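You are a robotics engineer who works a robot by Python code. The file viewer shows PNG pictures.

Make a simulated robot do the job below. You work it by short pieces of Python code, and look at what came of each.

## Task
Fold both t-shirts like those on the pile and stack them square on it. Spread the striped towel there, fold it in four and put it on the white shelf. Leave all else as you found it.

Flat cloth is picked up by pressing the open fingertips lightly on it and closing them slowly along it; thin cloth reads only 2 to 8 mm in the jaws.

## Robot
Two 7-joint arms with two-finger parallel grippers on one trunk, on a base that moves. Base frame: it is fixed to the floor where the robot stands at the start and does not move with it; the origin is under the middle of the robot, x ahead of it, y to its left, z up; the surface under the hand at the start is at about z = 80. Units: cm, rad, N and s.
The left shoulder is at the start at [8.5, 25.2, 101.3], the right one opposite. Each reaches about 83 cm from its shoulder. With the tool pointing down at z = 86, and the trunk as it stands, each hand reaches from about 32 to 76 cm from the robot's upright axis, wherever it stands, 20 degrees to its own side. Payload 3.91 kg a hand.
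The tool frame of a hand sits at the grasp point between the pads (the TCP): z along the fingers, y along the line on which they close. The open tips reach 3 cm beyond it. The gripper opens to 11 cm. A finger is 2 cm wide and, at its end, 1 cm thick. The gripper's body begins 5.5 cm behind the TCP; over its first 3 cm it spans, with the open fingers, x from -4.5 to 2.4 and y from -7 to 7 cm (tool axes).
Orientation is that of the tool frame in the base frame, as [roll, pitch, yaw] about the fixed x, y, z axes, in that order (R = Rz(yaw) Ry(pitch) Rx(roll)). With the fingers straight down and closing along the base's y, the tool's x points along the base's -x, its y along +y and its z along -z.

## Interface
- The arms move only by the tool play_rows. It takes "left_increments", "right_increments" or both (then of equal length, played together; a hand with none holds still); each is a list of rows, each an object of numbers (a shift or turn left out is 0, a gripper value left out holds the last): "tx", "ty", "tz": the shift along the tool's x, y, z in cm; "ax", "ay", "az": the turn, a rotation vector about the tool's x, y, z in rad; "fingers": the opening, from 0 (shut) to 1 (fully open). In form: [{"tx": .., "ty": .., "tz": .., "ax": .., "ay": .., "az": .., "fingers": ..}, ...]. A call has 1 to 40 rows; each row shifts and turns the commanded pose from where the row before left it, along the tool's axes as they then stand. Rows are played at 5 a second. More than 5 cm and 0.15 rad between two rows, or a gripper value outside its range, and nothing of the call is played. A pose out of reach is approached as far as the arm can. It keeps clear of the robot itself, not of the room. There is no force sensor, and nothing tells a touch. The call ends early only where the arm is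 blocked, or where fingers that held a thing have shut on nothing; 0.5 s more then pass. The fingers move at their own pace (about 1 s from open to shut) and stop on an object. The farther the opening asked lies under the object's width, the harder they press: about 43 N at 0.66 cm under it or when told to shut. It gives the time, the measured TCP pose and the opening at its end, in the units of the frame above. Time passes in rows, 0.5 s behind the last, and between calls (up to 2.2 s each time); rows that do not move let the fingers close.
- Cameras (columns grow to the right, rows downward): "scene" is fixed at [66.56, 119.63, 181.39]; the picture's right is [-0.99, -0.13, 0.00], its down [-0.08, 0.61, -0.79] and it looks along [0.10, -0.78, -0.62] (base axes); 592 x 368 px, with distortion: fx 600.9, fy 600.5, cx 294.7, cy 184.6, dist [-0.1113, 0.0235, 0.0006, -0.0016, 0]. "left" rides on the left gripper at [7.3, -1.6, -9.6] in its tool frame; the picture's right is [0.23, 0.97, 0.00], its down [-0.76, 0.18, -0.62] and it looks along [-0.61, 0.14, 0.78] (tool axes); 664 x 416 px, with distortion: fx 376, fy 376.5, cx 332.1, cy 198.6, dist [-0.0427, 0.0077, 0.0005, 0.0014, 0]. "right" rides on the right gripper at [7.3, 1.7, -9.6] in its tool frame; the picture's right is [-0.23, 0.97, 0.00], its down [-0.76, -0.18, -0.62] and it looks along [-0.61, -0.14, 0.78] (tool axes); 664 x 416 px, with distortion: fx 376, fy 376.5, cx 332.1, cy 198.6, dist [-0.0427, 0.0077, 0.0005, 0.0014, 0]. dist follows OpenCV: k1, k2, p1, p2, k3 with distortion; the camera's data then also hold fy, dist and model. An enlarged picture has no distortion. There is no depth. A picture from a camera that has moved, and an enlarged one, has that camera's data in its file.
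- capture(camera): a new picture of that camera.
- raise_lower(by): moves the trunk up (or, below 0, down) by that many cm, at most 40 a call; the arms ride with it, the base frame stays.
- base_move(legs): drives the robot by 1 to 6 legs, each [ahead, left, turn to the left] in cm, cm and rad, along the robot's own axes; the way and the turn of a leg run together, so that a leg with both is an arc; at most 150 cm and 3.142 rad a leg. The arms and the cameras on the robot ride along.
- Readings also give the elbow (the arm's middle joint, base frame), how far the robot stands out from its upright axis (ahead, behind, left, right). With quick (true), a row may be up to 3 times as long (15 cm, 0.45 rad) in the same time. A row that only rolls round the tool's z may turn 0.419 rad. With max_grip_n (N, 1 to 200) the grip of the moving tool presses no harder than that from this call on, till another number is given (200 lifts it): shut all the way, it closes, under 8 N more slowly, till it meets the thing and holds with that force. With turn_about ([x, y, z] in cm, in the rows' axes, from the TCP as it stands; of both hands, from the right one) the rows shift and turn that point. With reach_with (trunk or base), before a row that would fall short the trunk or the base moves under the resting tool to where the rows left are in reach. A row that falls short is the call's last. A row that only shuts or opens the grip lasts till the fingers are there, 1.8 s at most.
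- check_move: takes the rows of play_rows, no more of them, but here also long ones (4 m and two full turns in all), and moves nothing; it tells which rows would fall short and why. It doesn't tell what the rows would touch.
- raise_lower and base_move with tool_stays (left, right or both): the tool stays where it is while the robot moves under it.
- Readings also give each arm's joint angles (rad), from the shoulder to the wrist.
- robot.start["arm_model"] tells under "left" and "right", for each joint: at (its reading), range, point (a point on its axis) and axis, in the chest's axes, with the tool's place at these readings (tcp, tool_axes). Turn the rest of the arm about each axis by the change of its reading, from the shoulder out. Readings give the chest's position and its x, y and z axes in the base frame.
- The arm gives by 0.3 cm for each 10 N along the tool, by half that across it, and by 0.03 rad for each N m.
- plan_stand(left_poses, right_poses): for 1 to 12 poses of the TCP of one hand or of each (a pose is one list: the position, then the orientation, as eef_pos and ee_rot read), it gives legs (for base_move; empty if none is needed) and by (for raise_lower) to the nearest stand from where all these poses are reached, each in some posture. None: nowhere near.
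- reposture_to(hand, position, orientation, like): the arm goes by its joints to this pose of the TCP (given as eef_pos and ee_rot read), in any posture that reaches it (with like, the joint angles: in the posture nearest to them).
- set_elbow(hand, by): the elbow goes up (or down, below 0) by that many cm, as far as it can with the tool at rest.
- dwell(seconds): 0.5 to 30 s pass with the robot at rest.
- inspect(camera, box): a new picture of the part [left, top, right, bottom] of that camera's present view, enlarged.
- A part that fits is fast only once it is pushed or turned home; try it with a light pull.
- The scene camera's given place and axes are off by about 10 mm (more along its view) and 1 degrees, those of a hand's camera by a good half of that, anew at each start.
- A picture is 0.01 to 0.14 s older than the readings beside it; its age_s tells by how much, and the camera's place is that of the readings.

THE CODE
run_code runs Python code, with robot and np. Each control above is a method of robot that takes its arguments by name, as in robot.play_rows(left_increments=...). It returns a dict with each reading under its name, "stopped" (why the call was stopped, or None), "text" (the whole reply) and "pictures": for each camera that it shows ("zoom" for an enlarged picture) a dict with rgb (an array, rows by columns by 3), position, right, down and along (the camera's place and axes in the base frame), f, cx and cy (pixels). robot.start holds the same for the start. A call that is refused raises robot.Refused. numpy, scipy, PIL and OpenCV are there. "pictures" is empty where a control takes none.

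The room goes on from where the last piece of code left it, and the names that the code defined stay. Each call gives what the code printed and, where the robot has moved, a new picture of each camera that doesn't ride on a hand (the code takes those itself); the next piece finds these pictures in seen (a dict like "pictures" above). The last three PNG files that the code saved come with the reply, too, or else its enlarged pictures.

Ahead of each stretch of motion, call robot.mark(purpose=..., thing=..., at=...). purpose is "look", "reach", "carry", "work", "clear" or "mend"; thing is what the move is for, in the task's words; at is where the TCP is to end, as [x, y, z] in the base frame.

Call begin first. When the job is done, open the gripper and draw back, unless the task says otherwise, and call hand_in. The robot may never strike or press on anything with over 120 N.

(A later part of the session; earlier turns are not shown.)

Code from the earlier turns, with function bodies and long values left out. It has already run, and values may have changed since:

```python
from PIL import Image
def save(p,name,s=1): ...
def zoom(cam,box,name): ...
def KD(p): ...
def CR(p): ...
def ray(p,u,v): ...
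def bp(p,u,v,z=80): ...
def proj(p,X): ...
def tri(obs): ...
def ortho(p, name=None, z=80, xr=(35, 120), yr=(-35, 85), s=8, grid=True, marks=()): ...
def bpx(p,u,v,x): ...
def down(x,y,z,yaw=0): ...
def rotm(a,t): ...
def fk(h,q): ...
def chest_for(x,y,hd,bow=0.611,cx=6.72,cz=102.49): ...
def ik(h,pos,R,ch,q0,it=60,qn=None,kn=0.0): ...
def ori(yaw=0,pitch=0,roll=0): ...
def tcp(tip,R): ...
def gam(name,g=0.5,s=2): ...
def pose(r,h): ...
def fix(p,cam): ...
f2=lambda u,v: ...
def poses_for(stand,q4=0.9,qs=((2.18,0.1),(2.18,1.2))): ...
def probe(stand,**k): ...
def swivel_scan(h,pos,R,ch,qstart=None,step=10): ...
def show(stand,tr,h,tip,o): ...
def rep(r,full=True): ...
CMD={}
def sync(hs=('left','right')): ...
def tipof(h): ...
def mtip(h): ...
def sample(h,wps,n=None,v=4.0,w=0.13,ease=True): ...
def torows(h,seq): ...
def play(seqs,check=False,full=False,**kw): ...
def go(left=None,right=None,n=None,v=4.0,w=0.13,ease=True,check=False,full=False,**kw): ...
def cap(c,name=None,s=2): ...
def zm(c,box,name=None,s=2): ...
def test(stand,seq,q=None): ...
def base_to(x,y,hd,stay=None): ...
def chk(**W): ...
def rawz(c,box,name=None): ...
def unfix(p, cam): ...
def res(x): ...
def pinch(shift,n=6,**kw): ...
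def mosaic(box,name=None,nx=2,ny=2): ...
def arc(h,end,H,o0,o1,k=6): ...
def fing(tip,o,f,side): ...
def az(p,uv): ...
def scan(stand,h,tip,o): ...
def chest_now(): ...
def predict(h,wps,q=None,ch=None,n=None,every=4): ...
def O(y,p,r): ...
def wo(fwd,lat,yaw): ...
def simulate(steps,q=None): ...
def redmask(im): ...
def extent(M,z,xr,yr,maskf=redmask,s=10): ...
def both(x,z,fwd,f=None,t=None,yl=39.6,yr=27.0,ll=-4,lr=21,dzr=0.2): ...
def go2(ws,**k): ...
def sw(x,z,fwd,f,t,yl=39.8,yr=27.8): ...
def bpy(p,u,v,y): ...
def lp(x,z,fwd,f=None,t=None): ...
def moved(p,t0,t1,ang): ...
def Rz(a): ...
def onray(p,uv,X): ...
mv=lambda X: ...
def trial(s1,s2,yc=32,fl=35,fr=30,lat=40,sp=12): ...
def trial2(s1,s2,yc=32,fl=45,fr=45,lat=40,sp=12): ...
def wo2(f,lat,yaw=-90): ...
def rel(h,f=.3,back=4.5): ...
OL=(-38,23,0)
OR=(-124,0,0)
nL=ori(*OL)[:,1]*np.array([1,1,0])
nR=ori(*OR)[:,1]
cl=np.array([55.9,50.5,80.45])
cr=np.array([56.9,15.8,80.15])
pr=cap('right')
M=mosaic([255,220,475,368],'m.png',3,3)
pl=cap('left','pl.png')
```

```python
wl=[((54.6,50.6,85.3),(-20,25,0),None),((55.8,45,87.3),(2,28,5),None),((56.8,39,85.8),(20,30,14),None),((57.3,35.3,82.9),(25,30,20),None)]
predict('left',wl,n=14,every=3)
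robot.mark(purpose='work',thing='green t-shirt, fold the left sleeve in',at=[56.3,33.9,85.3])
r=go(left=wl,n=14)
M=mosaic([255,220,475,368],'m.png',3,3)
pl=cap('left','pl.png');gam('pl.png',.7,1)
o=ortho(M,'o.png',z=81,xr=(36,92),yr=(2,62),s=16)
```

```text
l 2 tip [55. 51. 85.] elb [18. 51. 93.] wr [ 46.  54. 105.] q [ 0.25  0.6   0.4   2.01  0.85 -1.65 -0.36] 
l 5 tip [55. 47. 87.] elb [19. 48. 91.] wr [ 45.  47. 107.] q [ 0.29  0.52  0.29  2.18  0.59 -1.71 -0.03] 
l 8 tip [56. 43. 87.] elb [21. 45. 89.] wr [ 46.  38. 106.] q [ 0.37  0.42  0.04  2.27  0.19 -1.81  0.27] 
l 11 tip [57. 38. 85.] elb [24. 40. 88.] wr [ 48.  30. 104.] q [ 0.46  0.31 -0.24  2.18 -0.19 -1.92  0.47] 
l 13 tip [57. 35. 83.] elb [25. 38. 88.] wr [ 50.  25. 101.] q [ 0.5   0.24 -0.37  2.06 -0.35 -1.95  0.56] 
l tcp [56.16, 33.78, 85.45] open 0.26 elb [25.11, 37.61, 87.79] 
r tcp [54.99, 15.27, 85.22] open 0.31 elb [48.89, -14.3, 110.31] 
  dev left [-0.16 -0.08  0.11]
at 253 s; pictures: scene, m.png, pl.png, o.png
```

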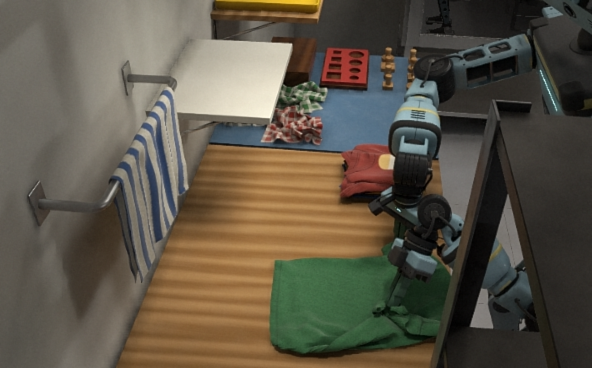

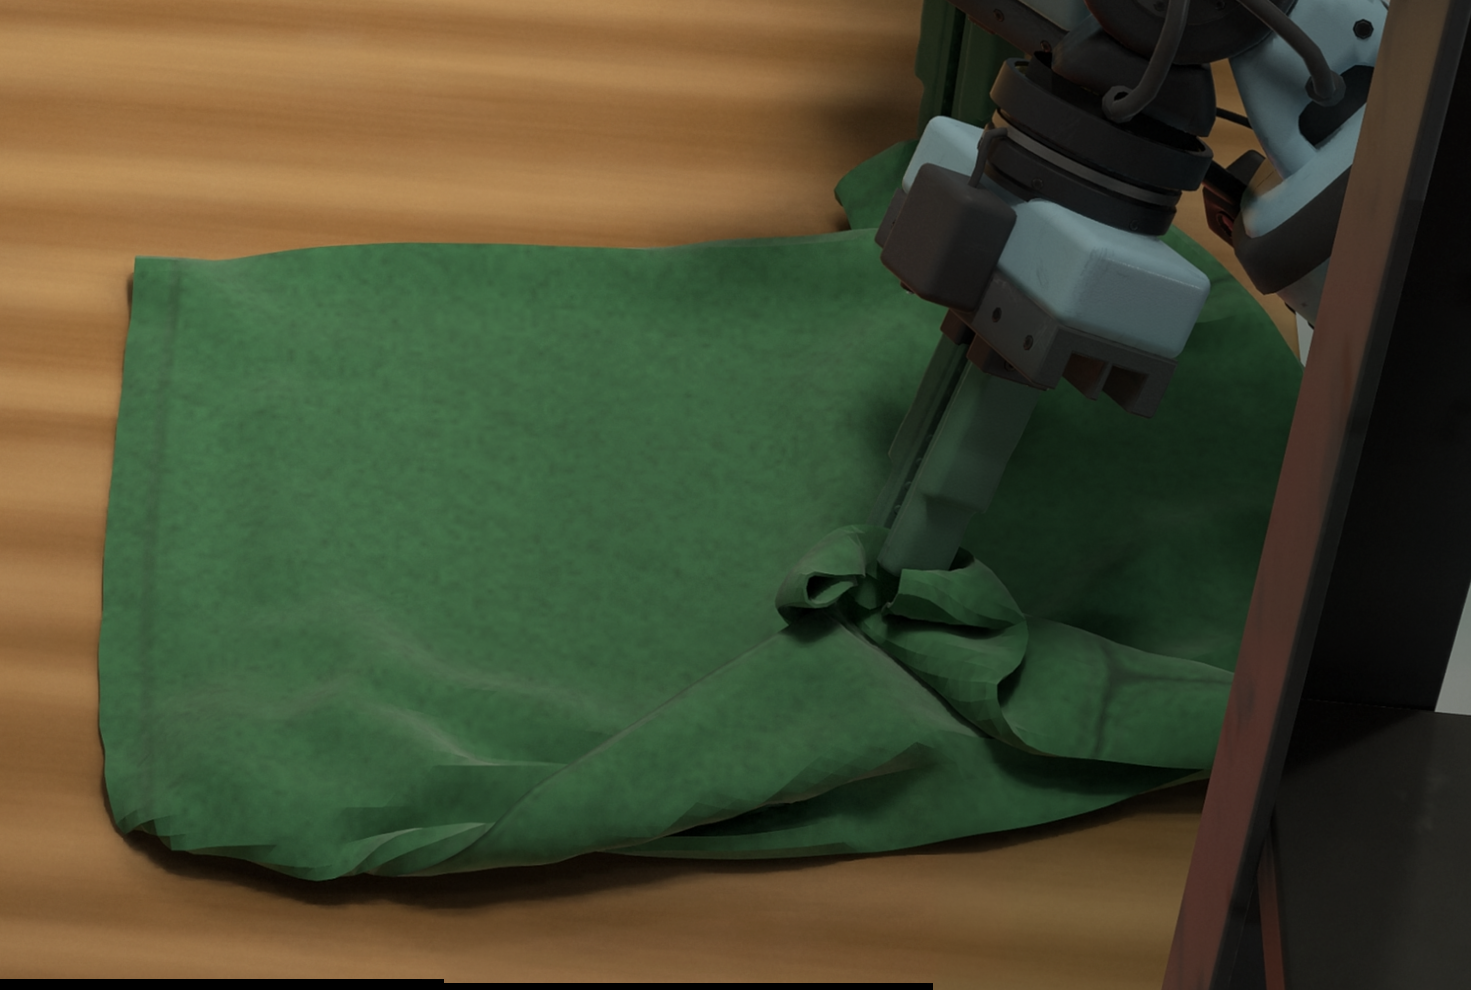

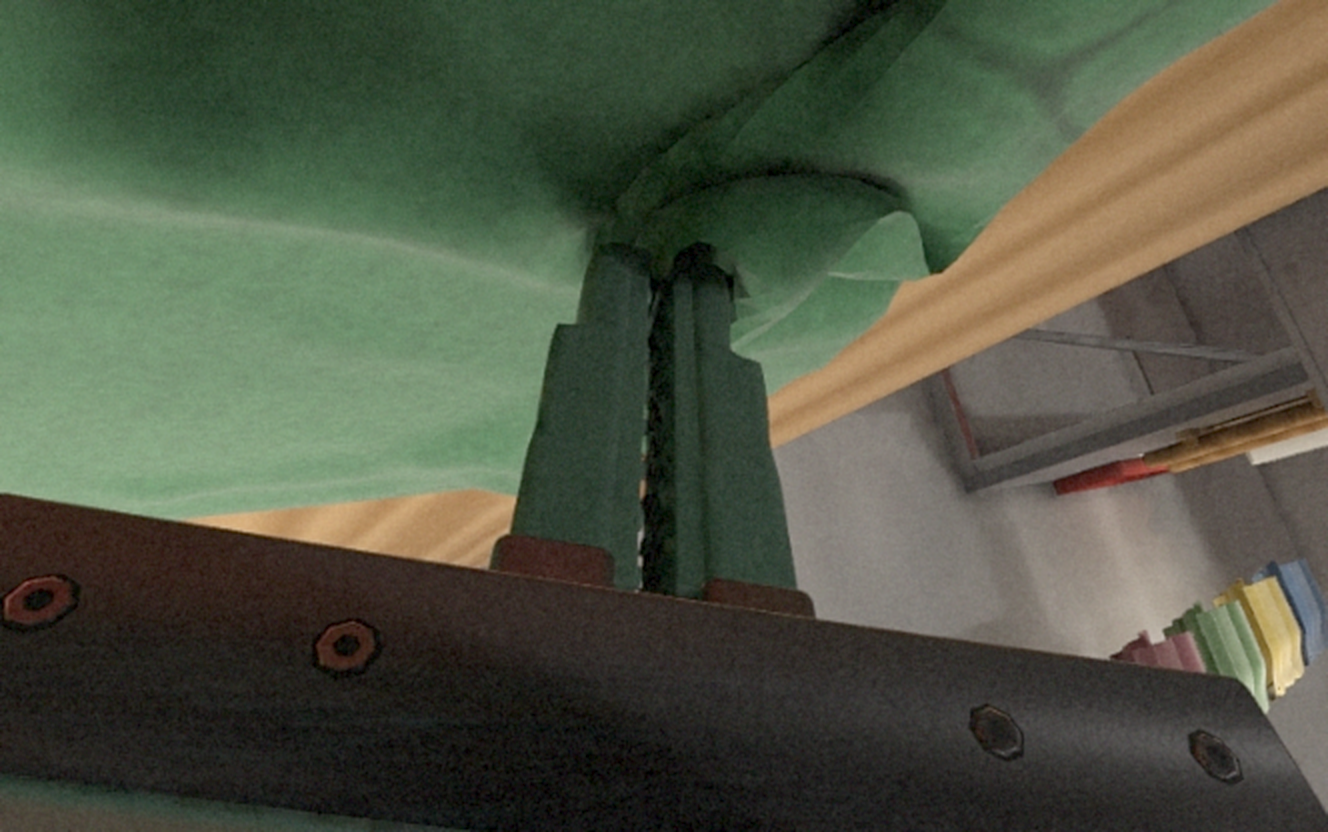

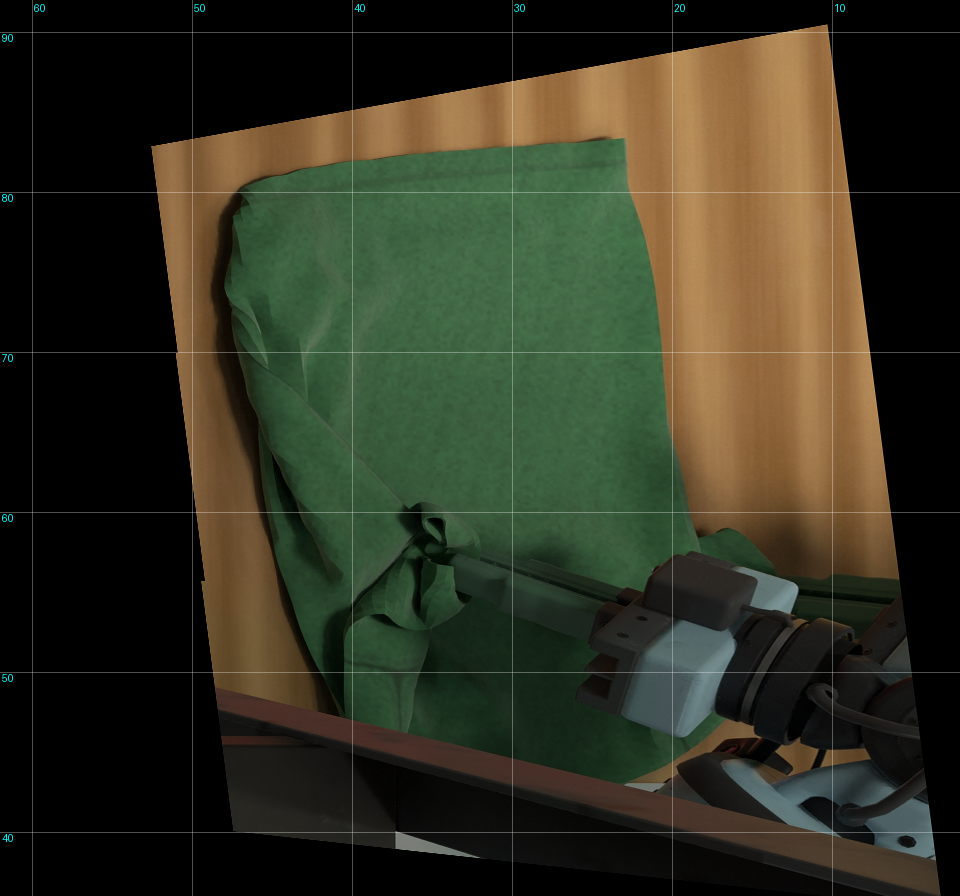

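```python
wl=[((56.5,39,86),(20,30,14),None),((55,45,87.8),(2,28,5),None),((53.6,50.8,85.5),(-20,25,0),None),((53.2,52.8,81.8),(-30,23,0),None)]
robot.mark(purpose='mend',thing='green t-shirt, lay the left sleeve back out',at=[52.2,53.4,84.6])
r=go(left=wl,n=14)
M=mosaic([255,220,475,368],'m.png',3,3)
pl=cap('left','pl.png');gam('pl.png',.7,1)
```

```text
l tcp [52.02, 53.27, 84.62] open 0.26 elb [16.22, 52.01, 93.6] 
r tcp [54.99, 15.25, 85.21] open 0.31 elb [48.91, -14.4, 110.3] 
  dev left [-0.16 -0.12  0.06]
at 257 s; pictures: scene, m.png, pl.png
```

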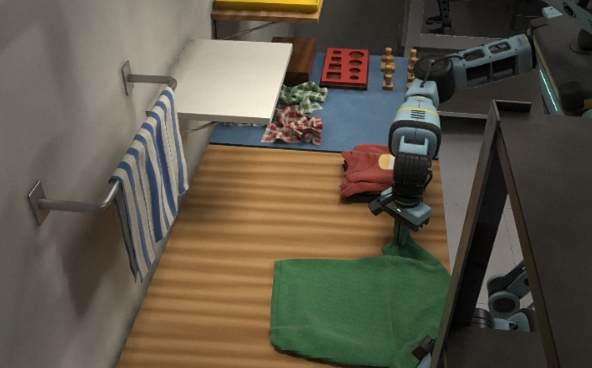

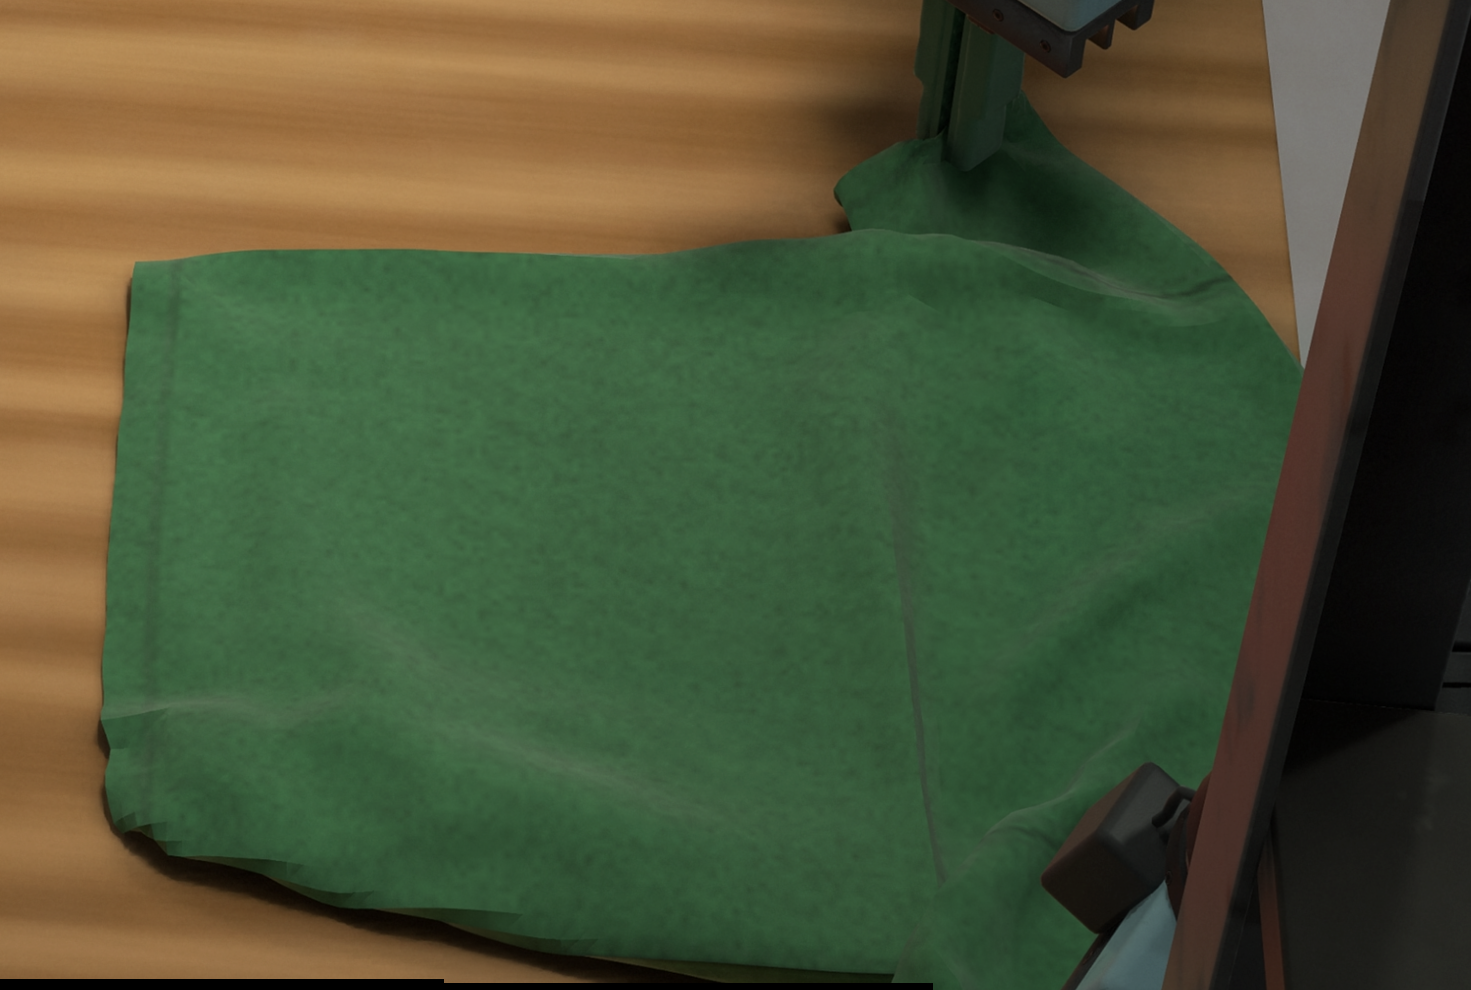

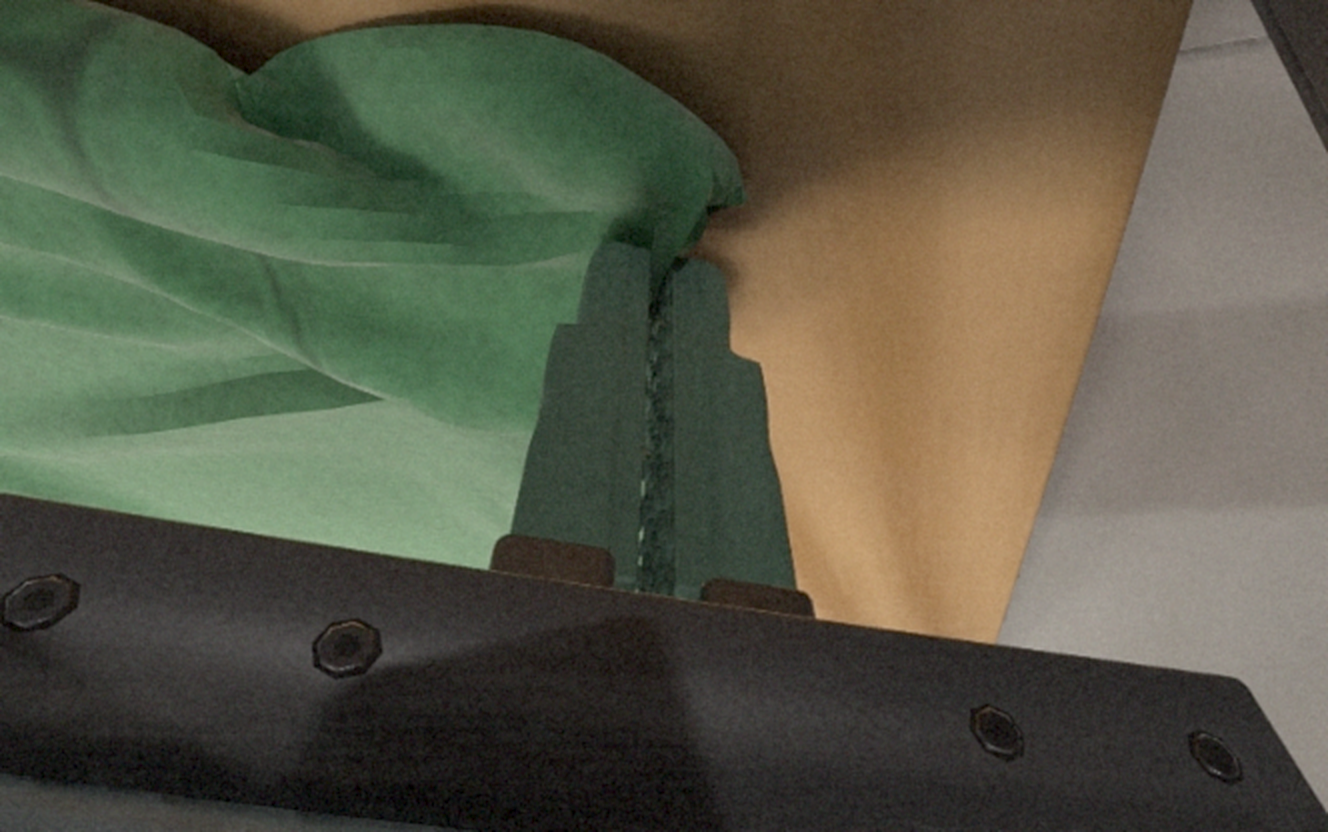

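```python
R=CMD['left'][1];t=tipof('left')
wl=[(t+np.array([0,0,0.2]),R,.3,4.),(t+np.array([-0.7,0,3]),R,.32,6.),((50.3,52,88),(-15,20,0),.32,9.)]
predict('left',wl,n=10,every=5)
robot.mark(purpose='mend',thing='green t-shirt, left sleeve',at=[49.3,52.3,90.8])
r=go(left=wl,n=10)
pl=cap('left','pl.png');gam('pl.png',.7,1)
a=ortho(pl,'a.png',z=81,xr=(38,66),yr=(34,64),s=25);gam('a.png',.7,1)
```

```text
l 4 tip [53. 53. 82.] elb [17. 52. 94.] wr [ 46.  57. 103.] q [ 0.2   0.65  0.41  1.91  0.94 -1.6  -0.58] 
l 9 tip [50. 52. 88.] elb [16. 52. 94.] wr [ 43.  54. 109.] q [ 0.18  0.65  0.49  2.14  0.88 -1.8  -0.21] 
l tcp [49.16, 52.2, 90.82] open 3.3 elb [14.8, 54.31, 95.72] 
r tcp [55.0, 15.26, 85.21] open 0.31 elb [48.91, -14.4, 110.3] 
  dev left [-0.15 -0.07  0.  ]
at 260 s; pictures: scene, pl.png, a.png
```

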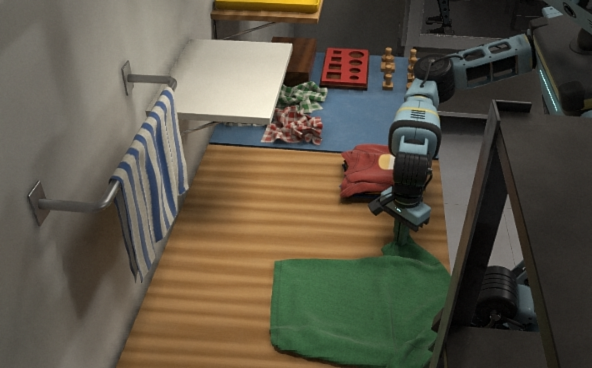

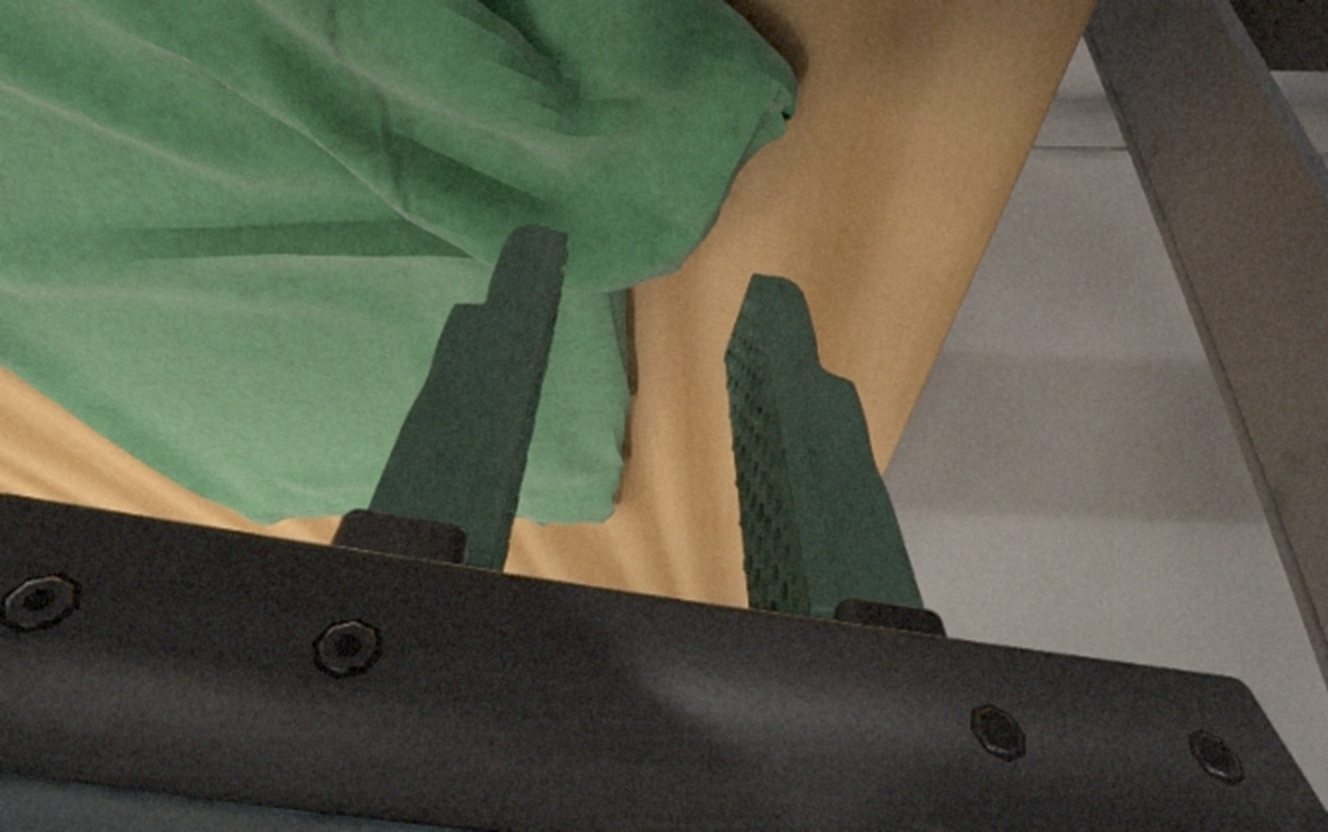

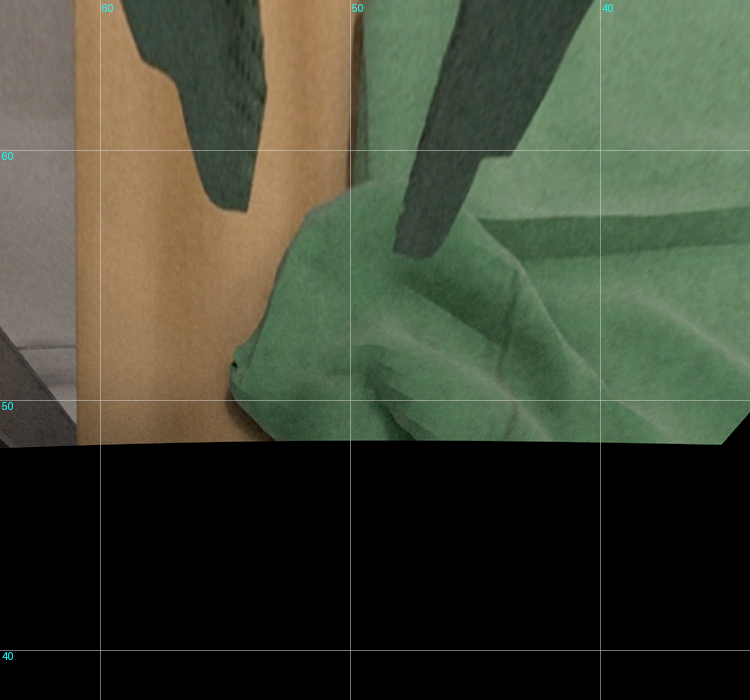

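```python
OL=(52,20,0)
cl=np.array([53.3,51.6,80.62])
wl=[((52.8,51.5,84),(40,20,0),.30),(cl+np.array([0,0,1.5]),OL,.30),(cl,OL,.30)]
predict('left',wl,n=14,every=4)
robot.mark(purpose='reach',thing='green t-shirt, left sleeve top corner',at=[52.7,50.8,83.4])
r=go(left=wl,n=14)
pl=cap('left','pl0.png');gam('pl0.png',.7,1)
r=pinch({'left':[0,0,0]})
pl=cap('left','pl.png');gam('pl.png',.7,1)
```

```text
l 3 tip [51. 52. 87.] elb [16. 53. 94.] wr [ 44.  51. 108.] q [ 0.18  0.67  0.4   2.18  0.76 -1.76  0.16] 
l 7 tip [52. 52. 85.] elb [18. 50. 92.] wr [ 45.  48. 106.] q [ 0.26  0.57  0.29  2.16  0.49 -1.82  0.51] 
l 11 tip [53. 52. 83.] elb [20. 47. 90.] wr [ 48.  46. 104.] q [ 0.34  0.47  0.2   2.08  0.25 -1.87  0.8 ] 
l 13 tip [53. 52. 81.] elb [20. 46. 90.] wr [ 49.  46. 101.] q [ 0.33  0.44  0.18  2.03  0.2  -1.82  0.85] 
l tcp [52.5, 50.77, 83.48] open 3.3 elb [19.88, 45.7, 89.69] 
r tcp [54.99, 15.26, 85.21] open 0.31 elb [48.91, -14.4, 110.3] 
  dev left [-0.17 -0.02  0.04]
l tcp [52.49, 50.76, 83.49] open 0.22 elb [19.88, 45.7, 89.69] 
r tcp [54.99, 15.26, 85.21] open 0.31 elb [48.91, -14.4, 110.3] 
  dev left [-0.18 -0.03  0.05]
at 267 s; pictures: scene, pl0.png, pl.png
```

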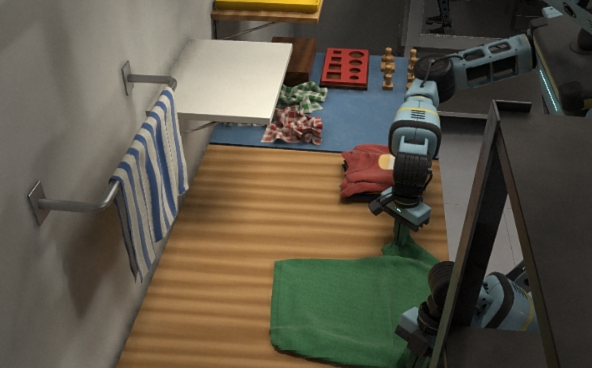

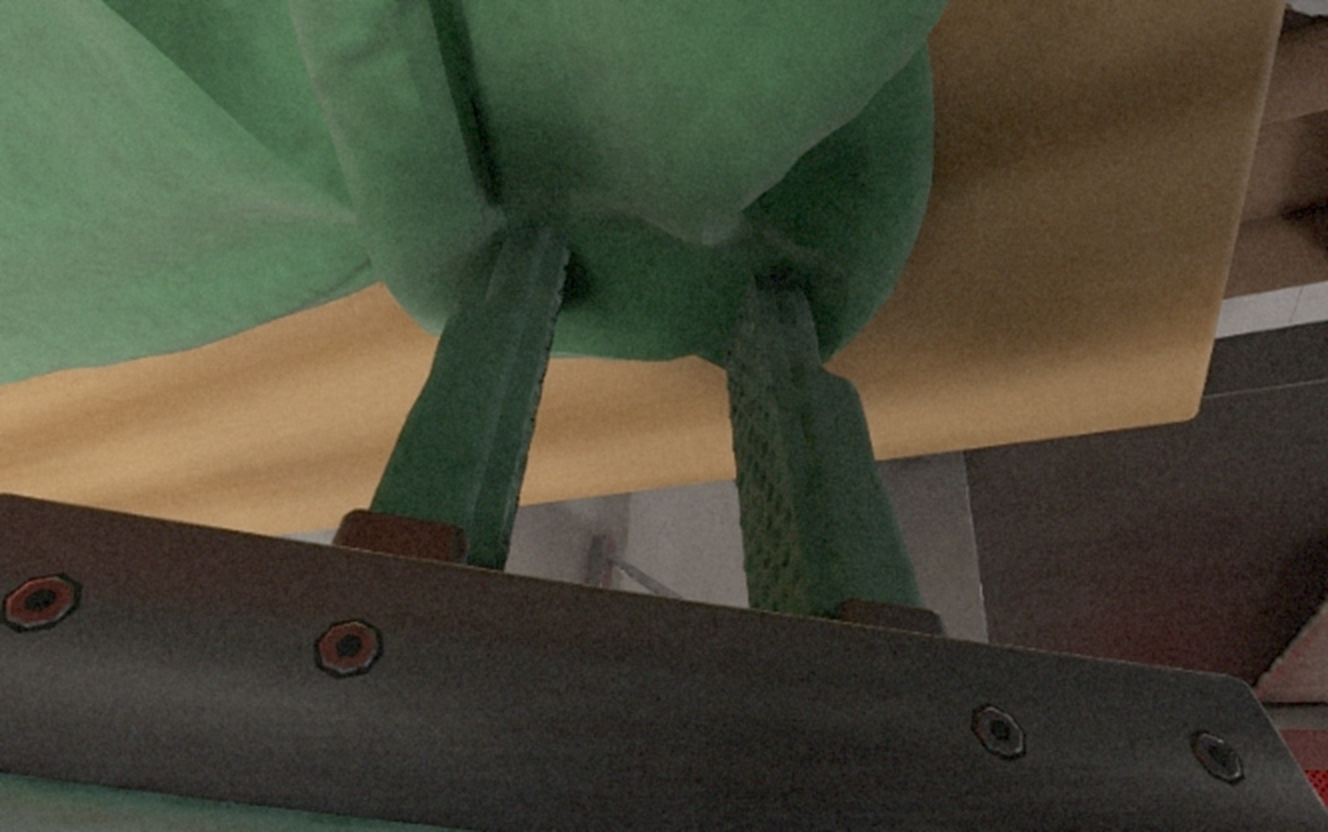

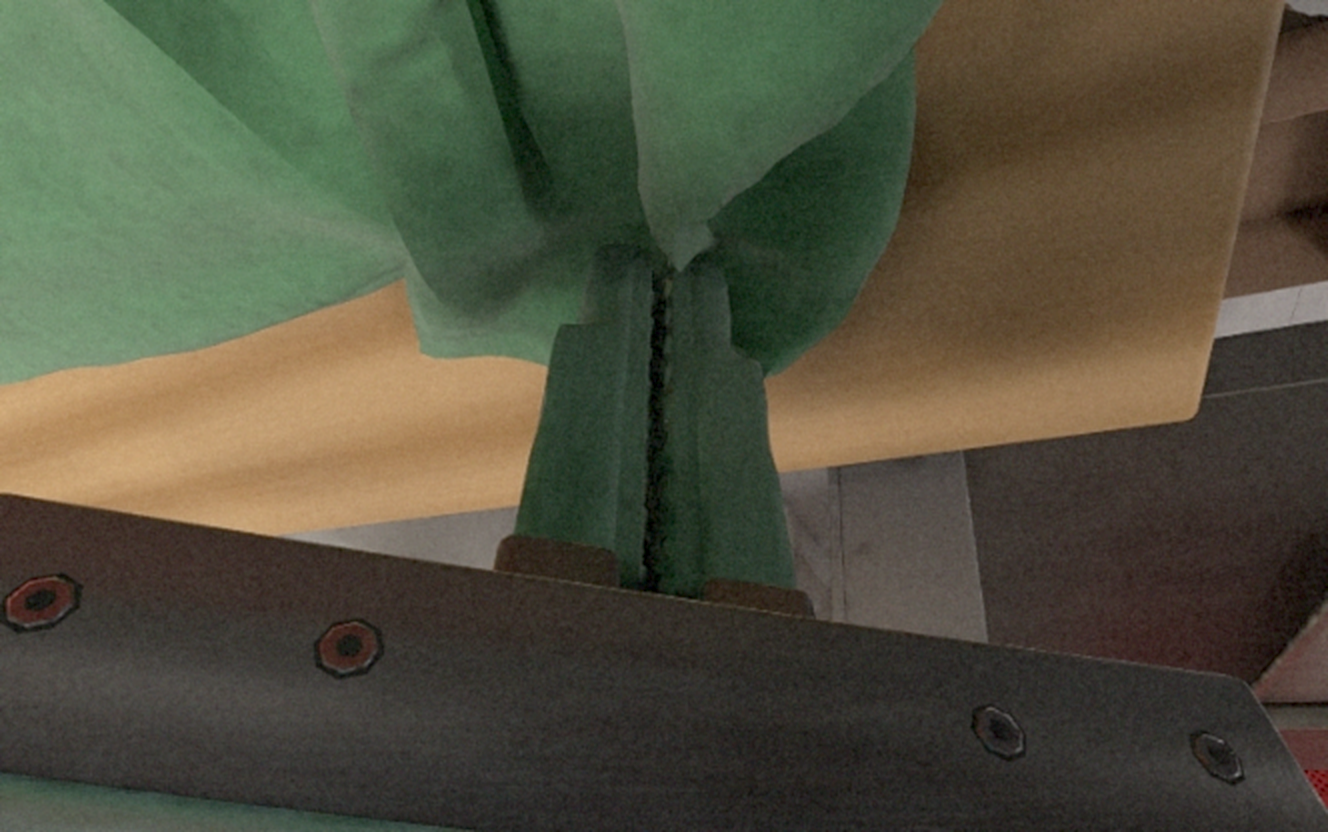

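```python
wl=[((53.2,52,84.5),(46,20,0),None),((53.2,50.3,88.5),(35,22,0),None)]
robot.mark(purpose='work',thing='green t-shirt, fold the left sleeve in',at=[52.3,49.7,91.3])
r=go(left=wl,n=6)
M=mosaic([255,220,475,368],'m.png',3,3)
pl=cap('left','pl.png');gam('pl.png',.7,1)
```

```text
l tcp [52.13, 49.61, 91.33] open 0.22 elb [20.89, 49.51, 91.99] 
r tcp [54.99, 15.26, 85.22] open 0.31 elb [48.92, -14.3, 110.3] 
  dev left [-0.15 -0.05  0.05]
at 268 s; pictures: scene, m.png, pl.png
```

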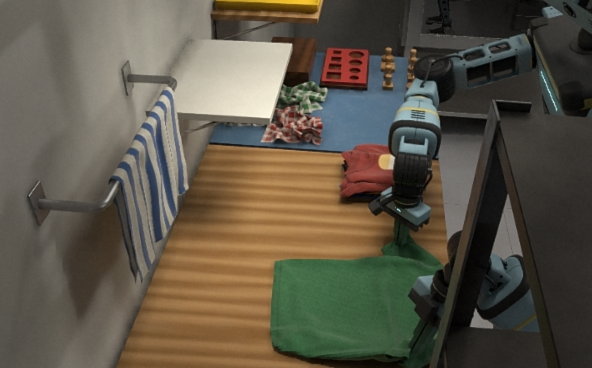

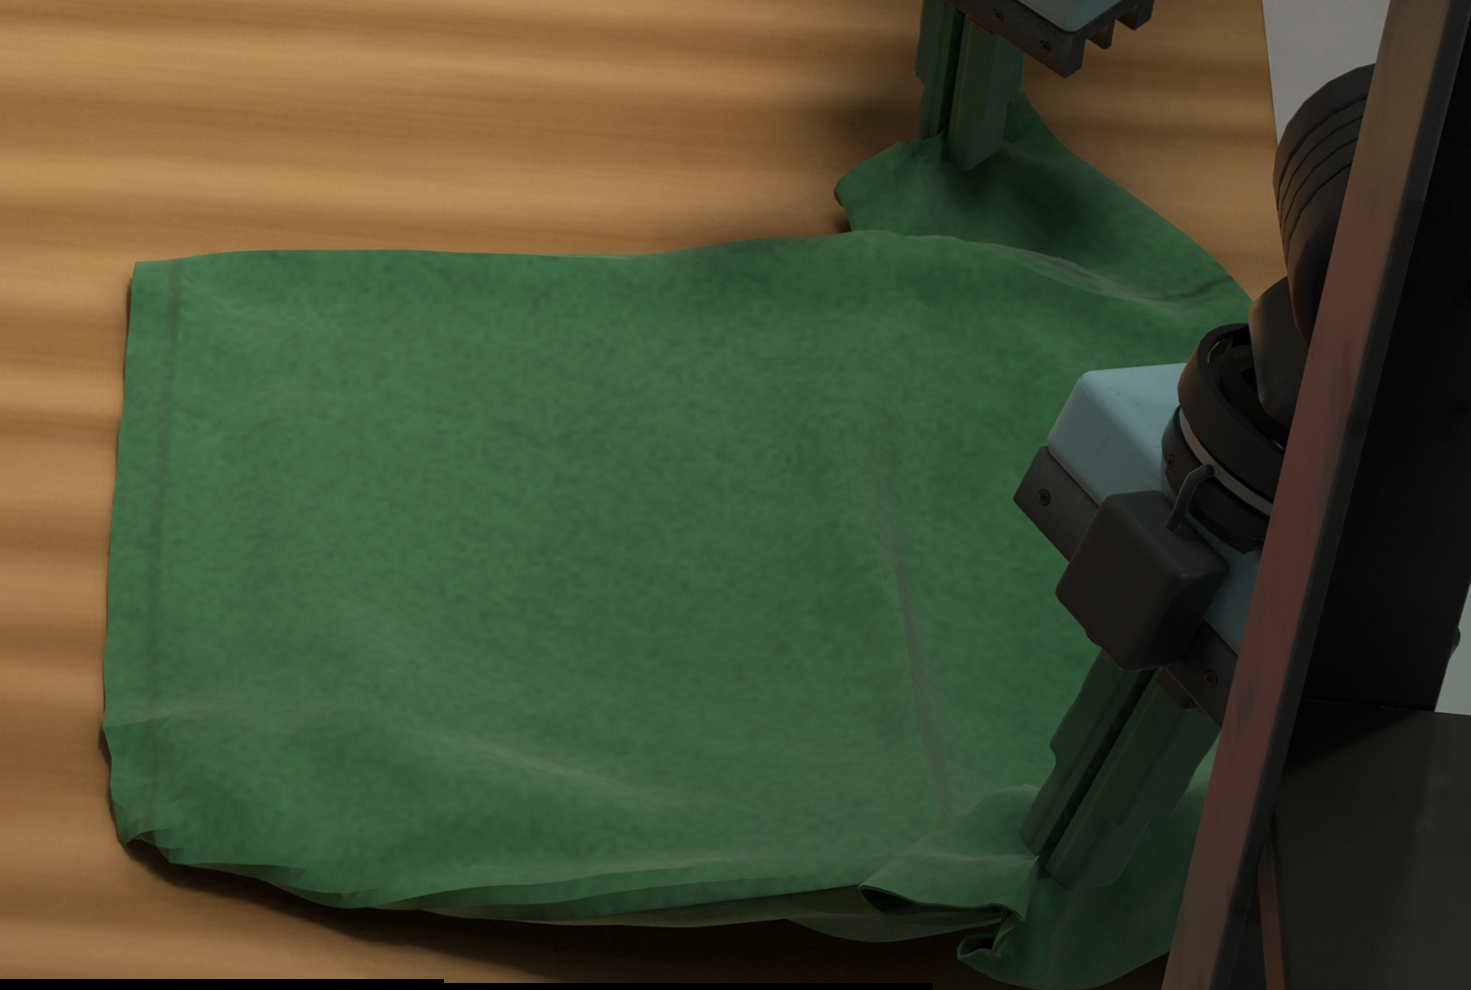

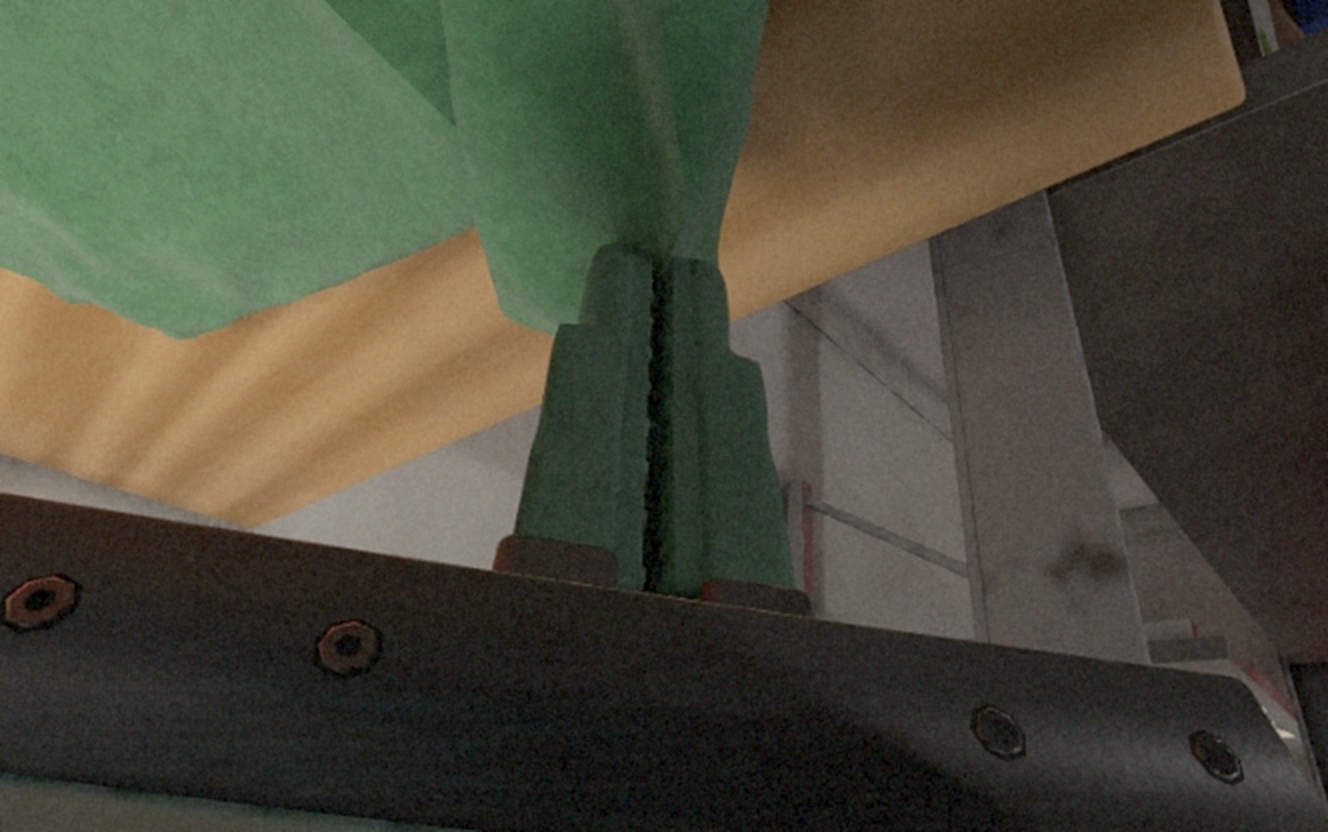

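```python
Z=zm('scene',[365,330,430,368],'z.png',2);gam('z.png',.55,1)
print(proj(Z,[mtip('left')])*2)
```

```text
[[886.96 399.45]]
at 268 s; pictures: z.png
```

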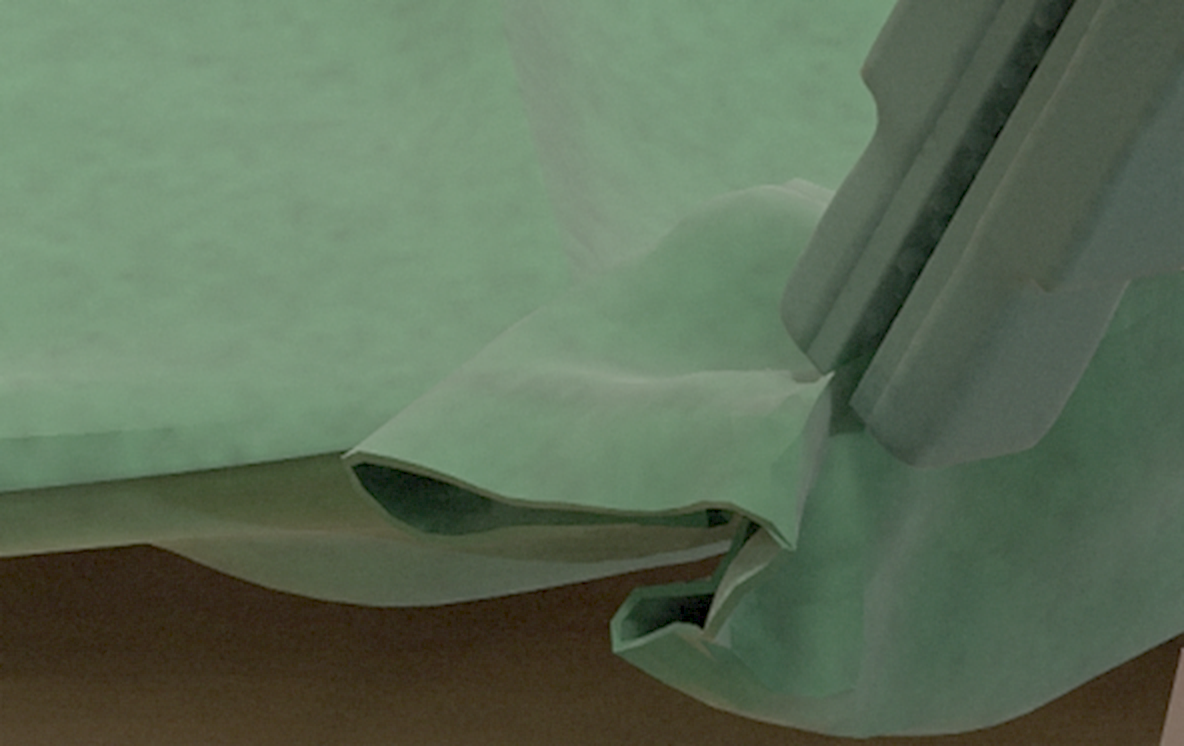

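```python
R=ori(50,20,0)
robot.mark(purpose='mend',thing='green t-shirt, left sleeve',at=[52,52.5,88])
wl=[((54.6,52,85),R,None,3.),((55.2,51.9,81.5),R,None,6.),((55.2,51.9,81.5),R,.3,9.),((54.6,52.3,85),R,.32,11.5),((52.5,53,87),(45,18,0),.32,13.)]
predict('left',wl,n=16,every=8)
r=go(left=wl,n=16)
pl=cap('left','pl.png');gam('pl.png',.7,1)
a=ortho(pl,'a.png',z=80.9,xr=(42,70),yr=(38,66),s=28);gam('a.png',.7,1)
```

```text
l 7 tip [55. 52. 82.] elb [22. 47. 91.] wr [ 50.  46. 102.] q [ 0.39  0.48  0.15  1.98  0.24 -1.82  0.85] 
l 15 tip [52. 53. 87.] elb [21. 49. 92.] wr [ 48.  48. 108.] q [ 0.38  0.55  0.27  2.12  0.39 -1.98  0.75] 
l tcp [51.71, 52.33, 89.96] open 3.3 elb [21.1, 49.81, 92.1] 
r tcp [54.97, 15.27, 85.23] open 0.31 elb [48.89, -14.4, 110.3] 
  dev left [-0.13 -0.01  0.11]
at 272 s; pictures: scene, pl.png, a.png
```

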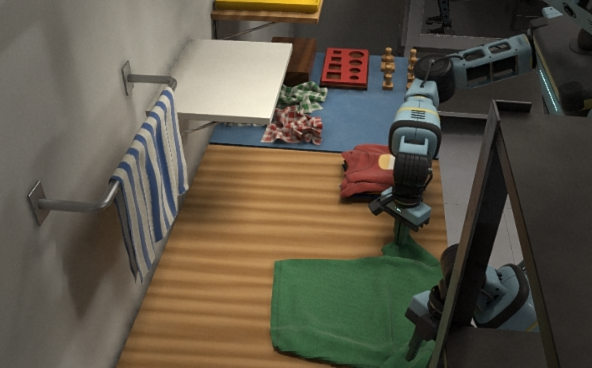

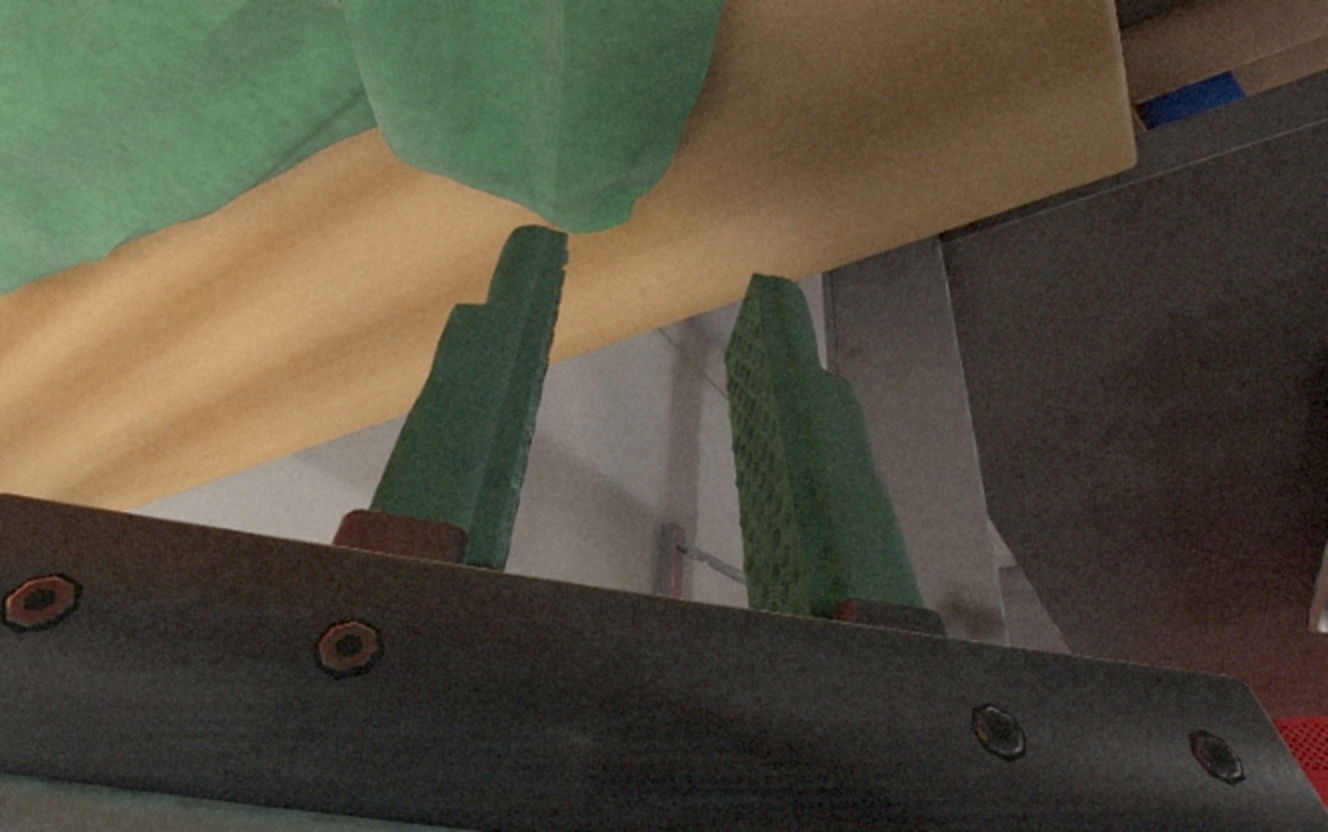

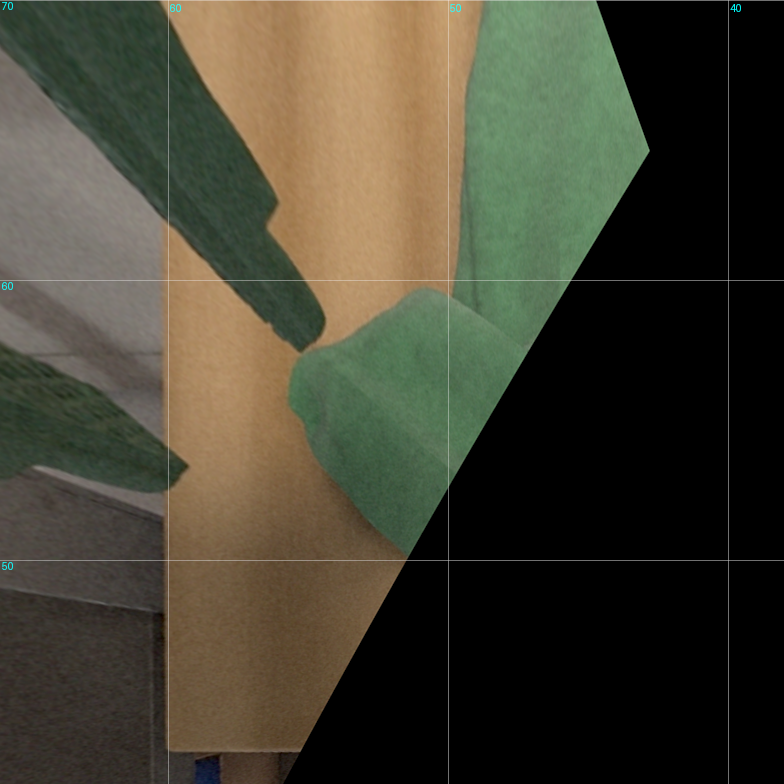

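```python
OL=(43,18,0);n_=ori(*OL)[:,1]
cl=np.array([51.4,52.3,80.35])
robot.mark(purpose='reach',thing='green t-shirt, left sleeve fold',at=[50.7,51.7,83.2])
r=go(left=[(cl+np.array([0,0,2.5]),OL,.26),(cl,OL,.26)],n=6)
pl0=cap('left')
r=pinch({'left':-0.9*n_},n=5)
pl=cap('left')
Image.fromarray(np.hstack([pl0['rgb'],pl['rgb']])).save('h.png');gam('h.png',0.7,1)
```

```text
l tcp [50.55, 51.6, 83.24] open 3.01 elb [16.99, 48.79, 91.3] 
r tcp [54.99, 15.25, 85.22] open 0.31 elb [48.89, -14.4, 110.3] 
  dev left [-0.17 -0.07  0.04]
l tcp [51.19, 50.88, 83.31] open 0.18 elb [17.89, 48.59, 91.1] 
r tcp [54.99, 15.26, 85.21] open 0.31 elb [48.89, -14.4, 110.3] 
  dev left [-0.15 -0.13  0.11]
at 276 s; pictures: scene, h.png
```

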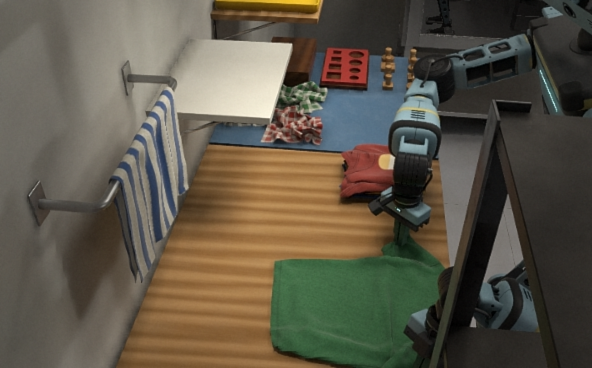

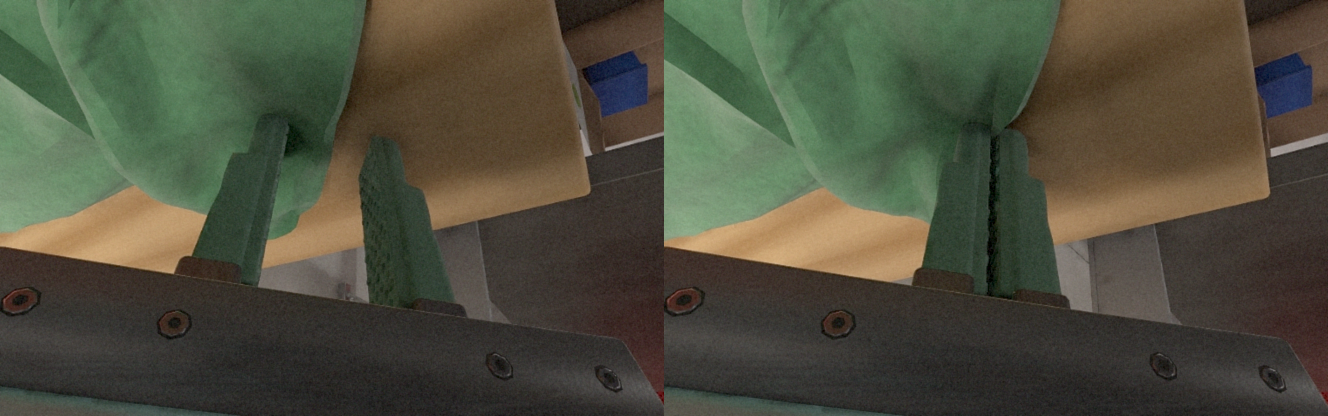

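```python
wl=[((51.9,50.6,84.6),(35,20,0),None),((51.9,45.5,87.3),(10,23,4),None),((52,39,86.3),(-15,25,12),None),((52.2,34.7,83.2),(-28,25,18),None)]
predict('left',wl,n=14,every=5)
robot.mark(purpose='work',thing='green t-shirt, fold the left sleeve in',at=[50.7,34.6,85.8])
r=go(left=wl,n=14)
M=mosaic([255,220,475,368],'m.png',3,3)
pl=cap('left','pl.png');gam('pl.png',.7,1)
o=ortho(M,'o.png',z=81,xr=(36,92),yr=(2,62),s=16)
```

```text
l 4 tip [52. 47. 87.] elb [18. 52. 93.] wr [ 44.  44. 107.] q [ 0.25  0.65  0.16  2.28  0.51 -1.82  0.57] 
l 9 tip [52. 40. 87.] elb [18. 53. 95.] wr [ 42.  38. 106.] q [ 0.24  0.74 -0.06  2.4   0.48 -1.68  0.3 ] 
l 13 tip [52. 35. 83.] elb [18. 53. 94.] wr [ 41.  34. 102.] q [ 0.26  0.73 -0.32  2.38  0.3  -1.54  0.14] 
l tcp [50.57, 34.44, 85.82] open 0.18 elb [18.2, 52.71, 94.09] 
r tcp [54.99, 15.27, 85.21] open 0.31 elb [48.89, -14.4, 110.3] 
  dev left [-0.12 -0.11  0.03]
at 279 s; pictures: scene, m.png, pl.png, o.png
```

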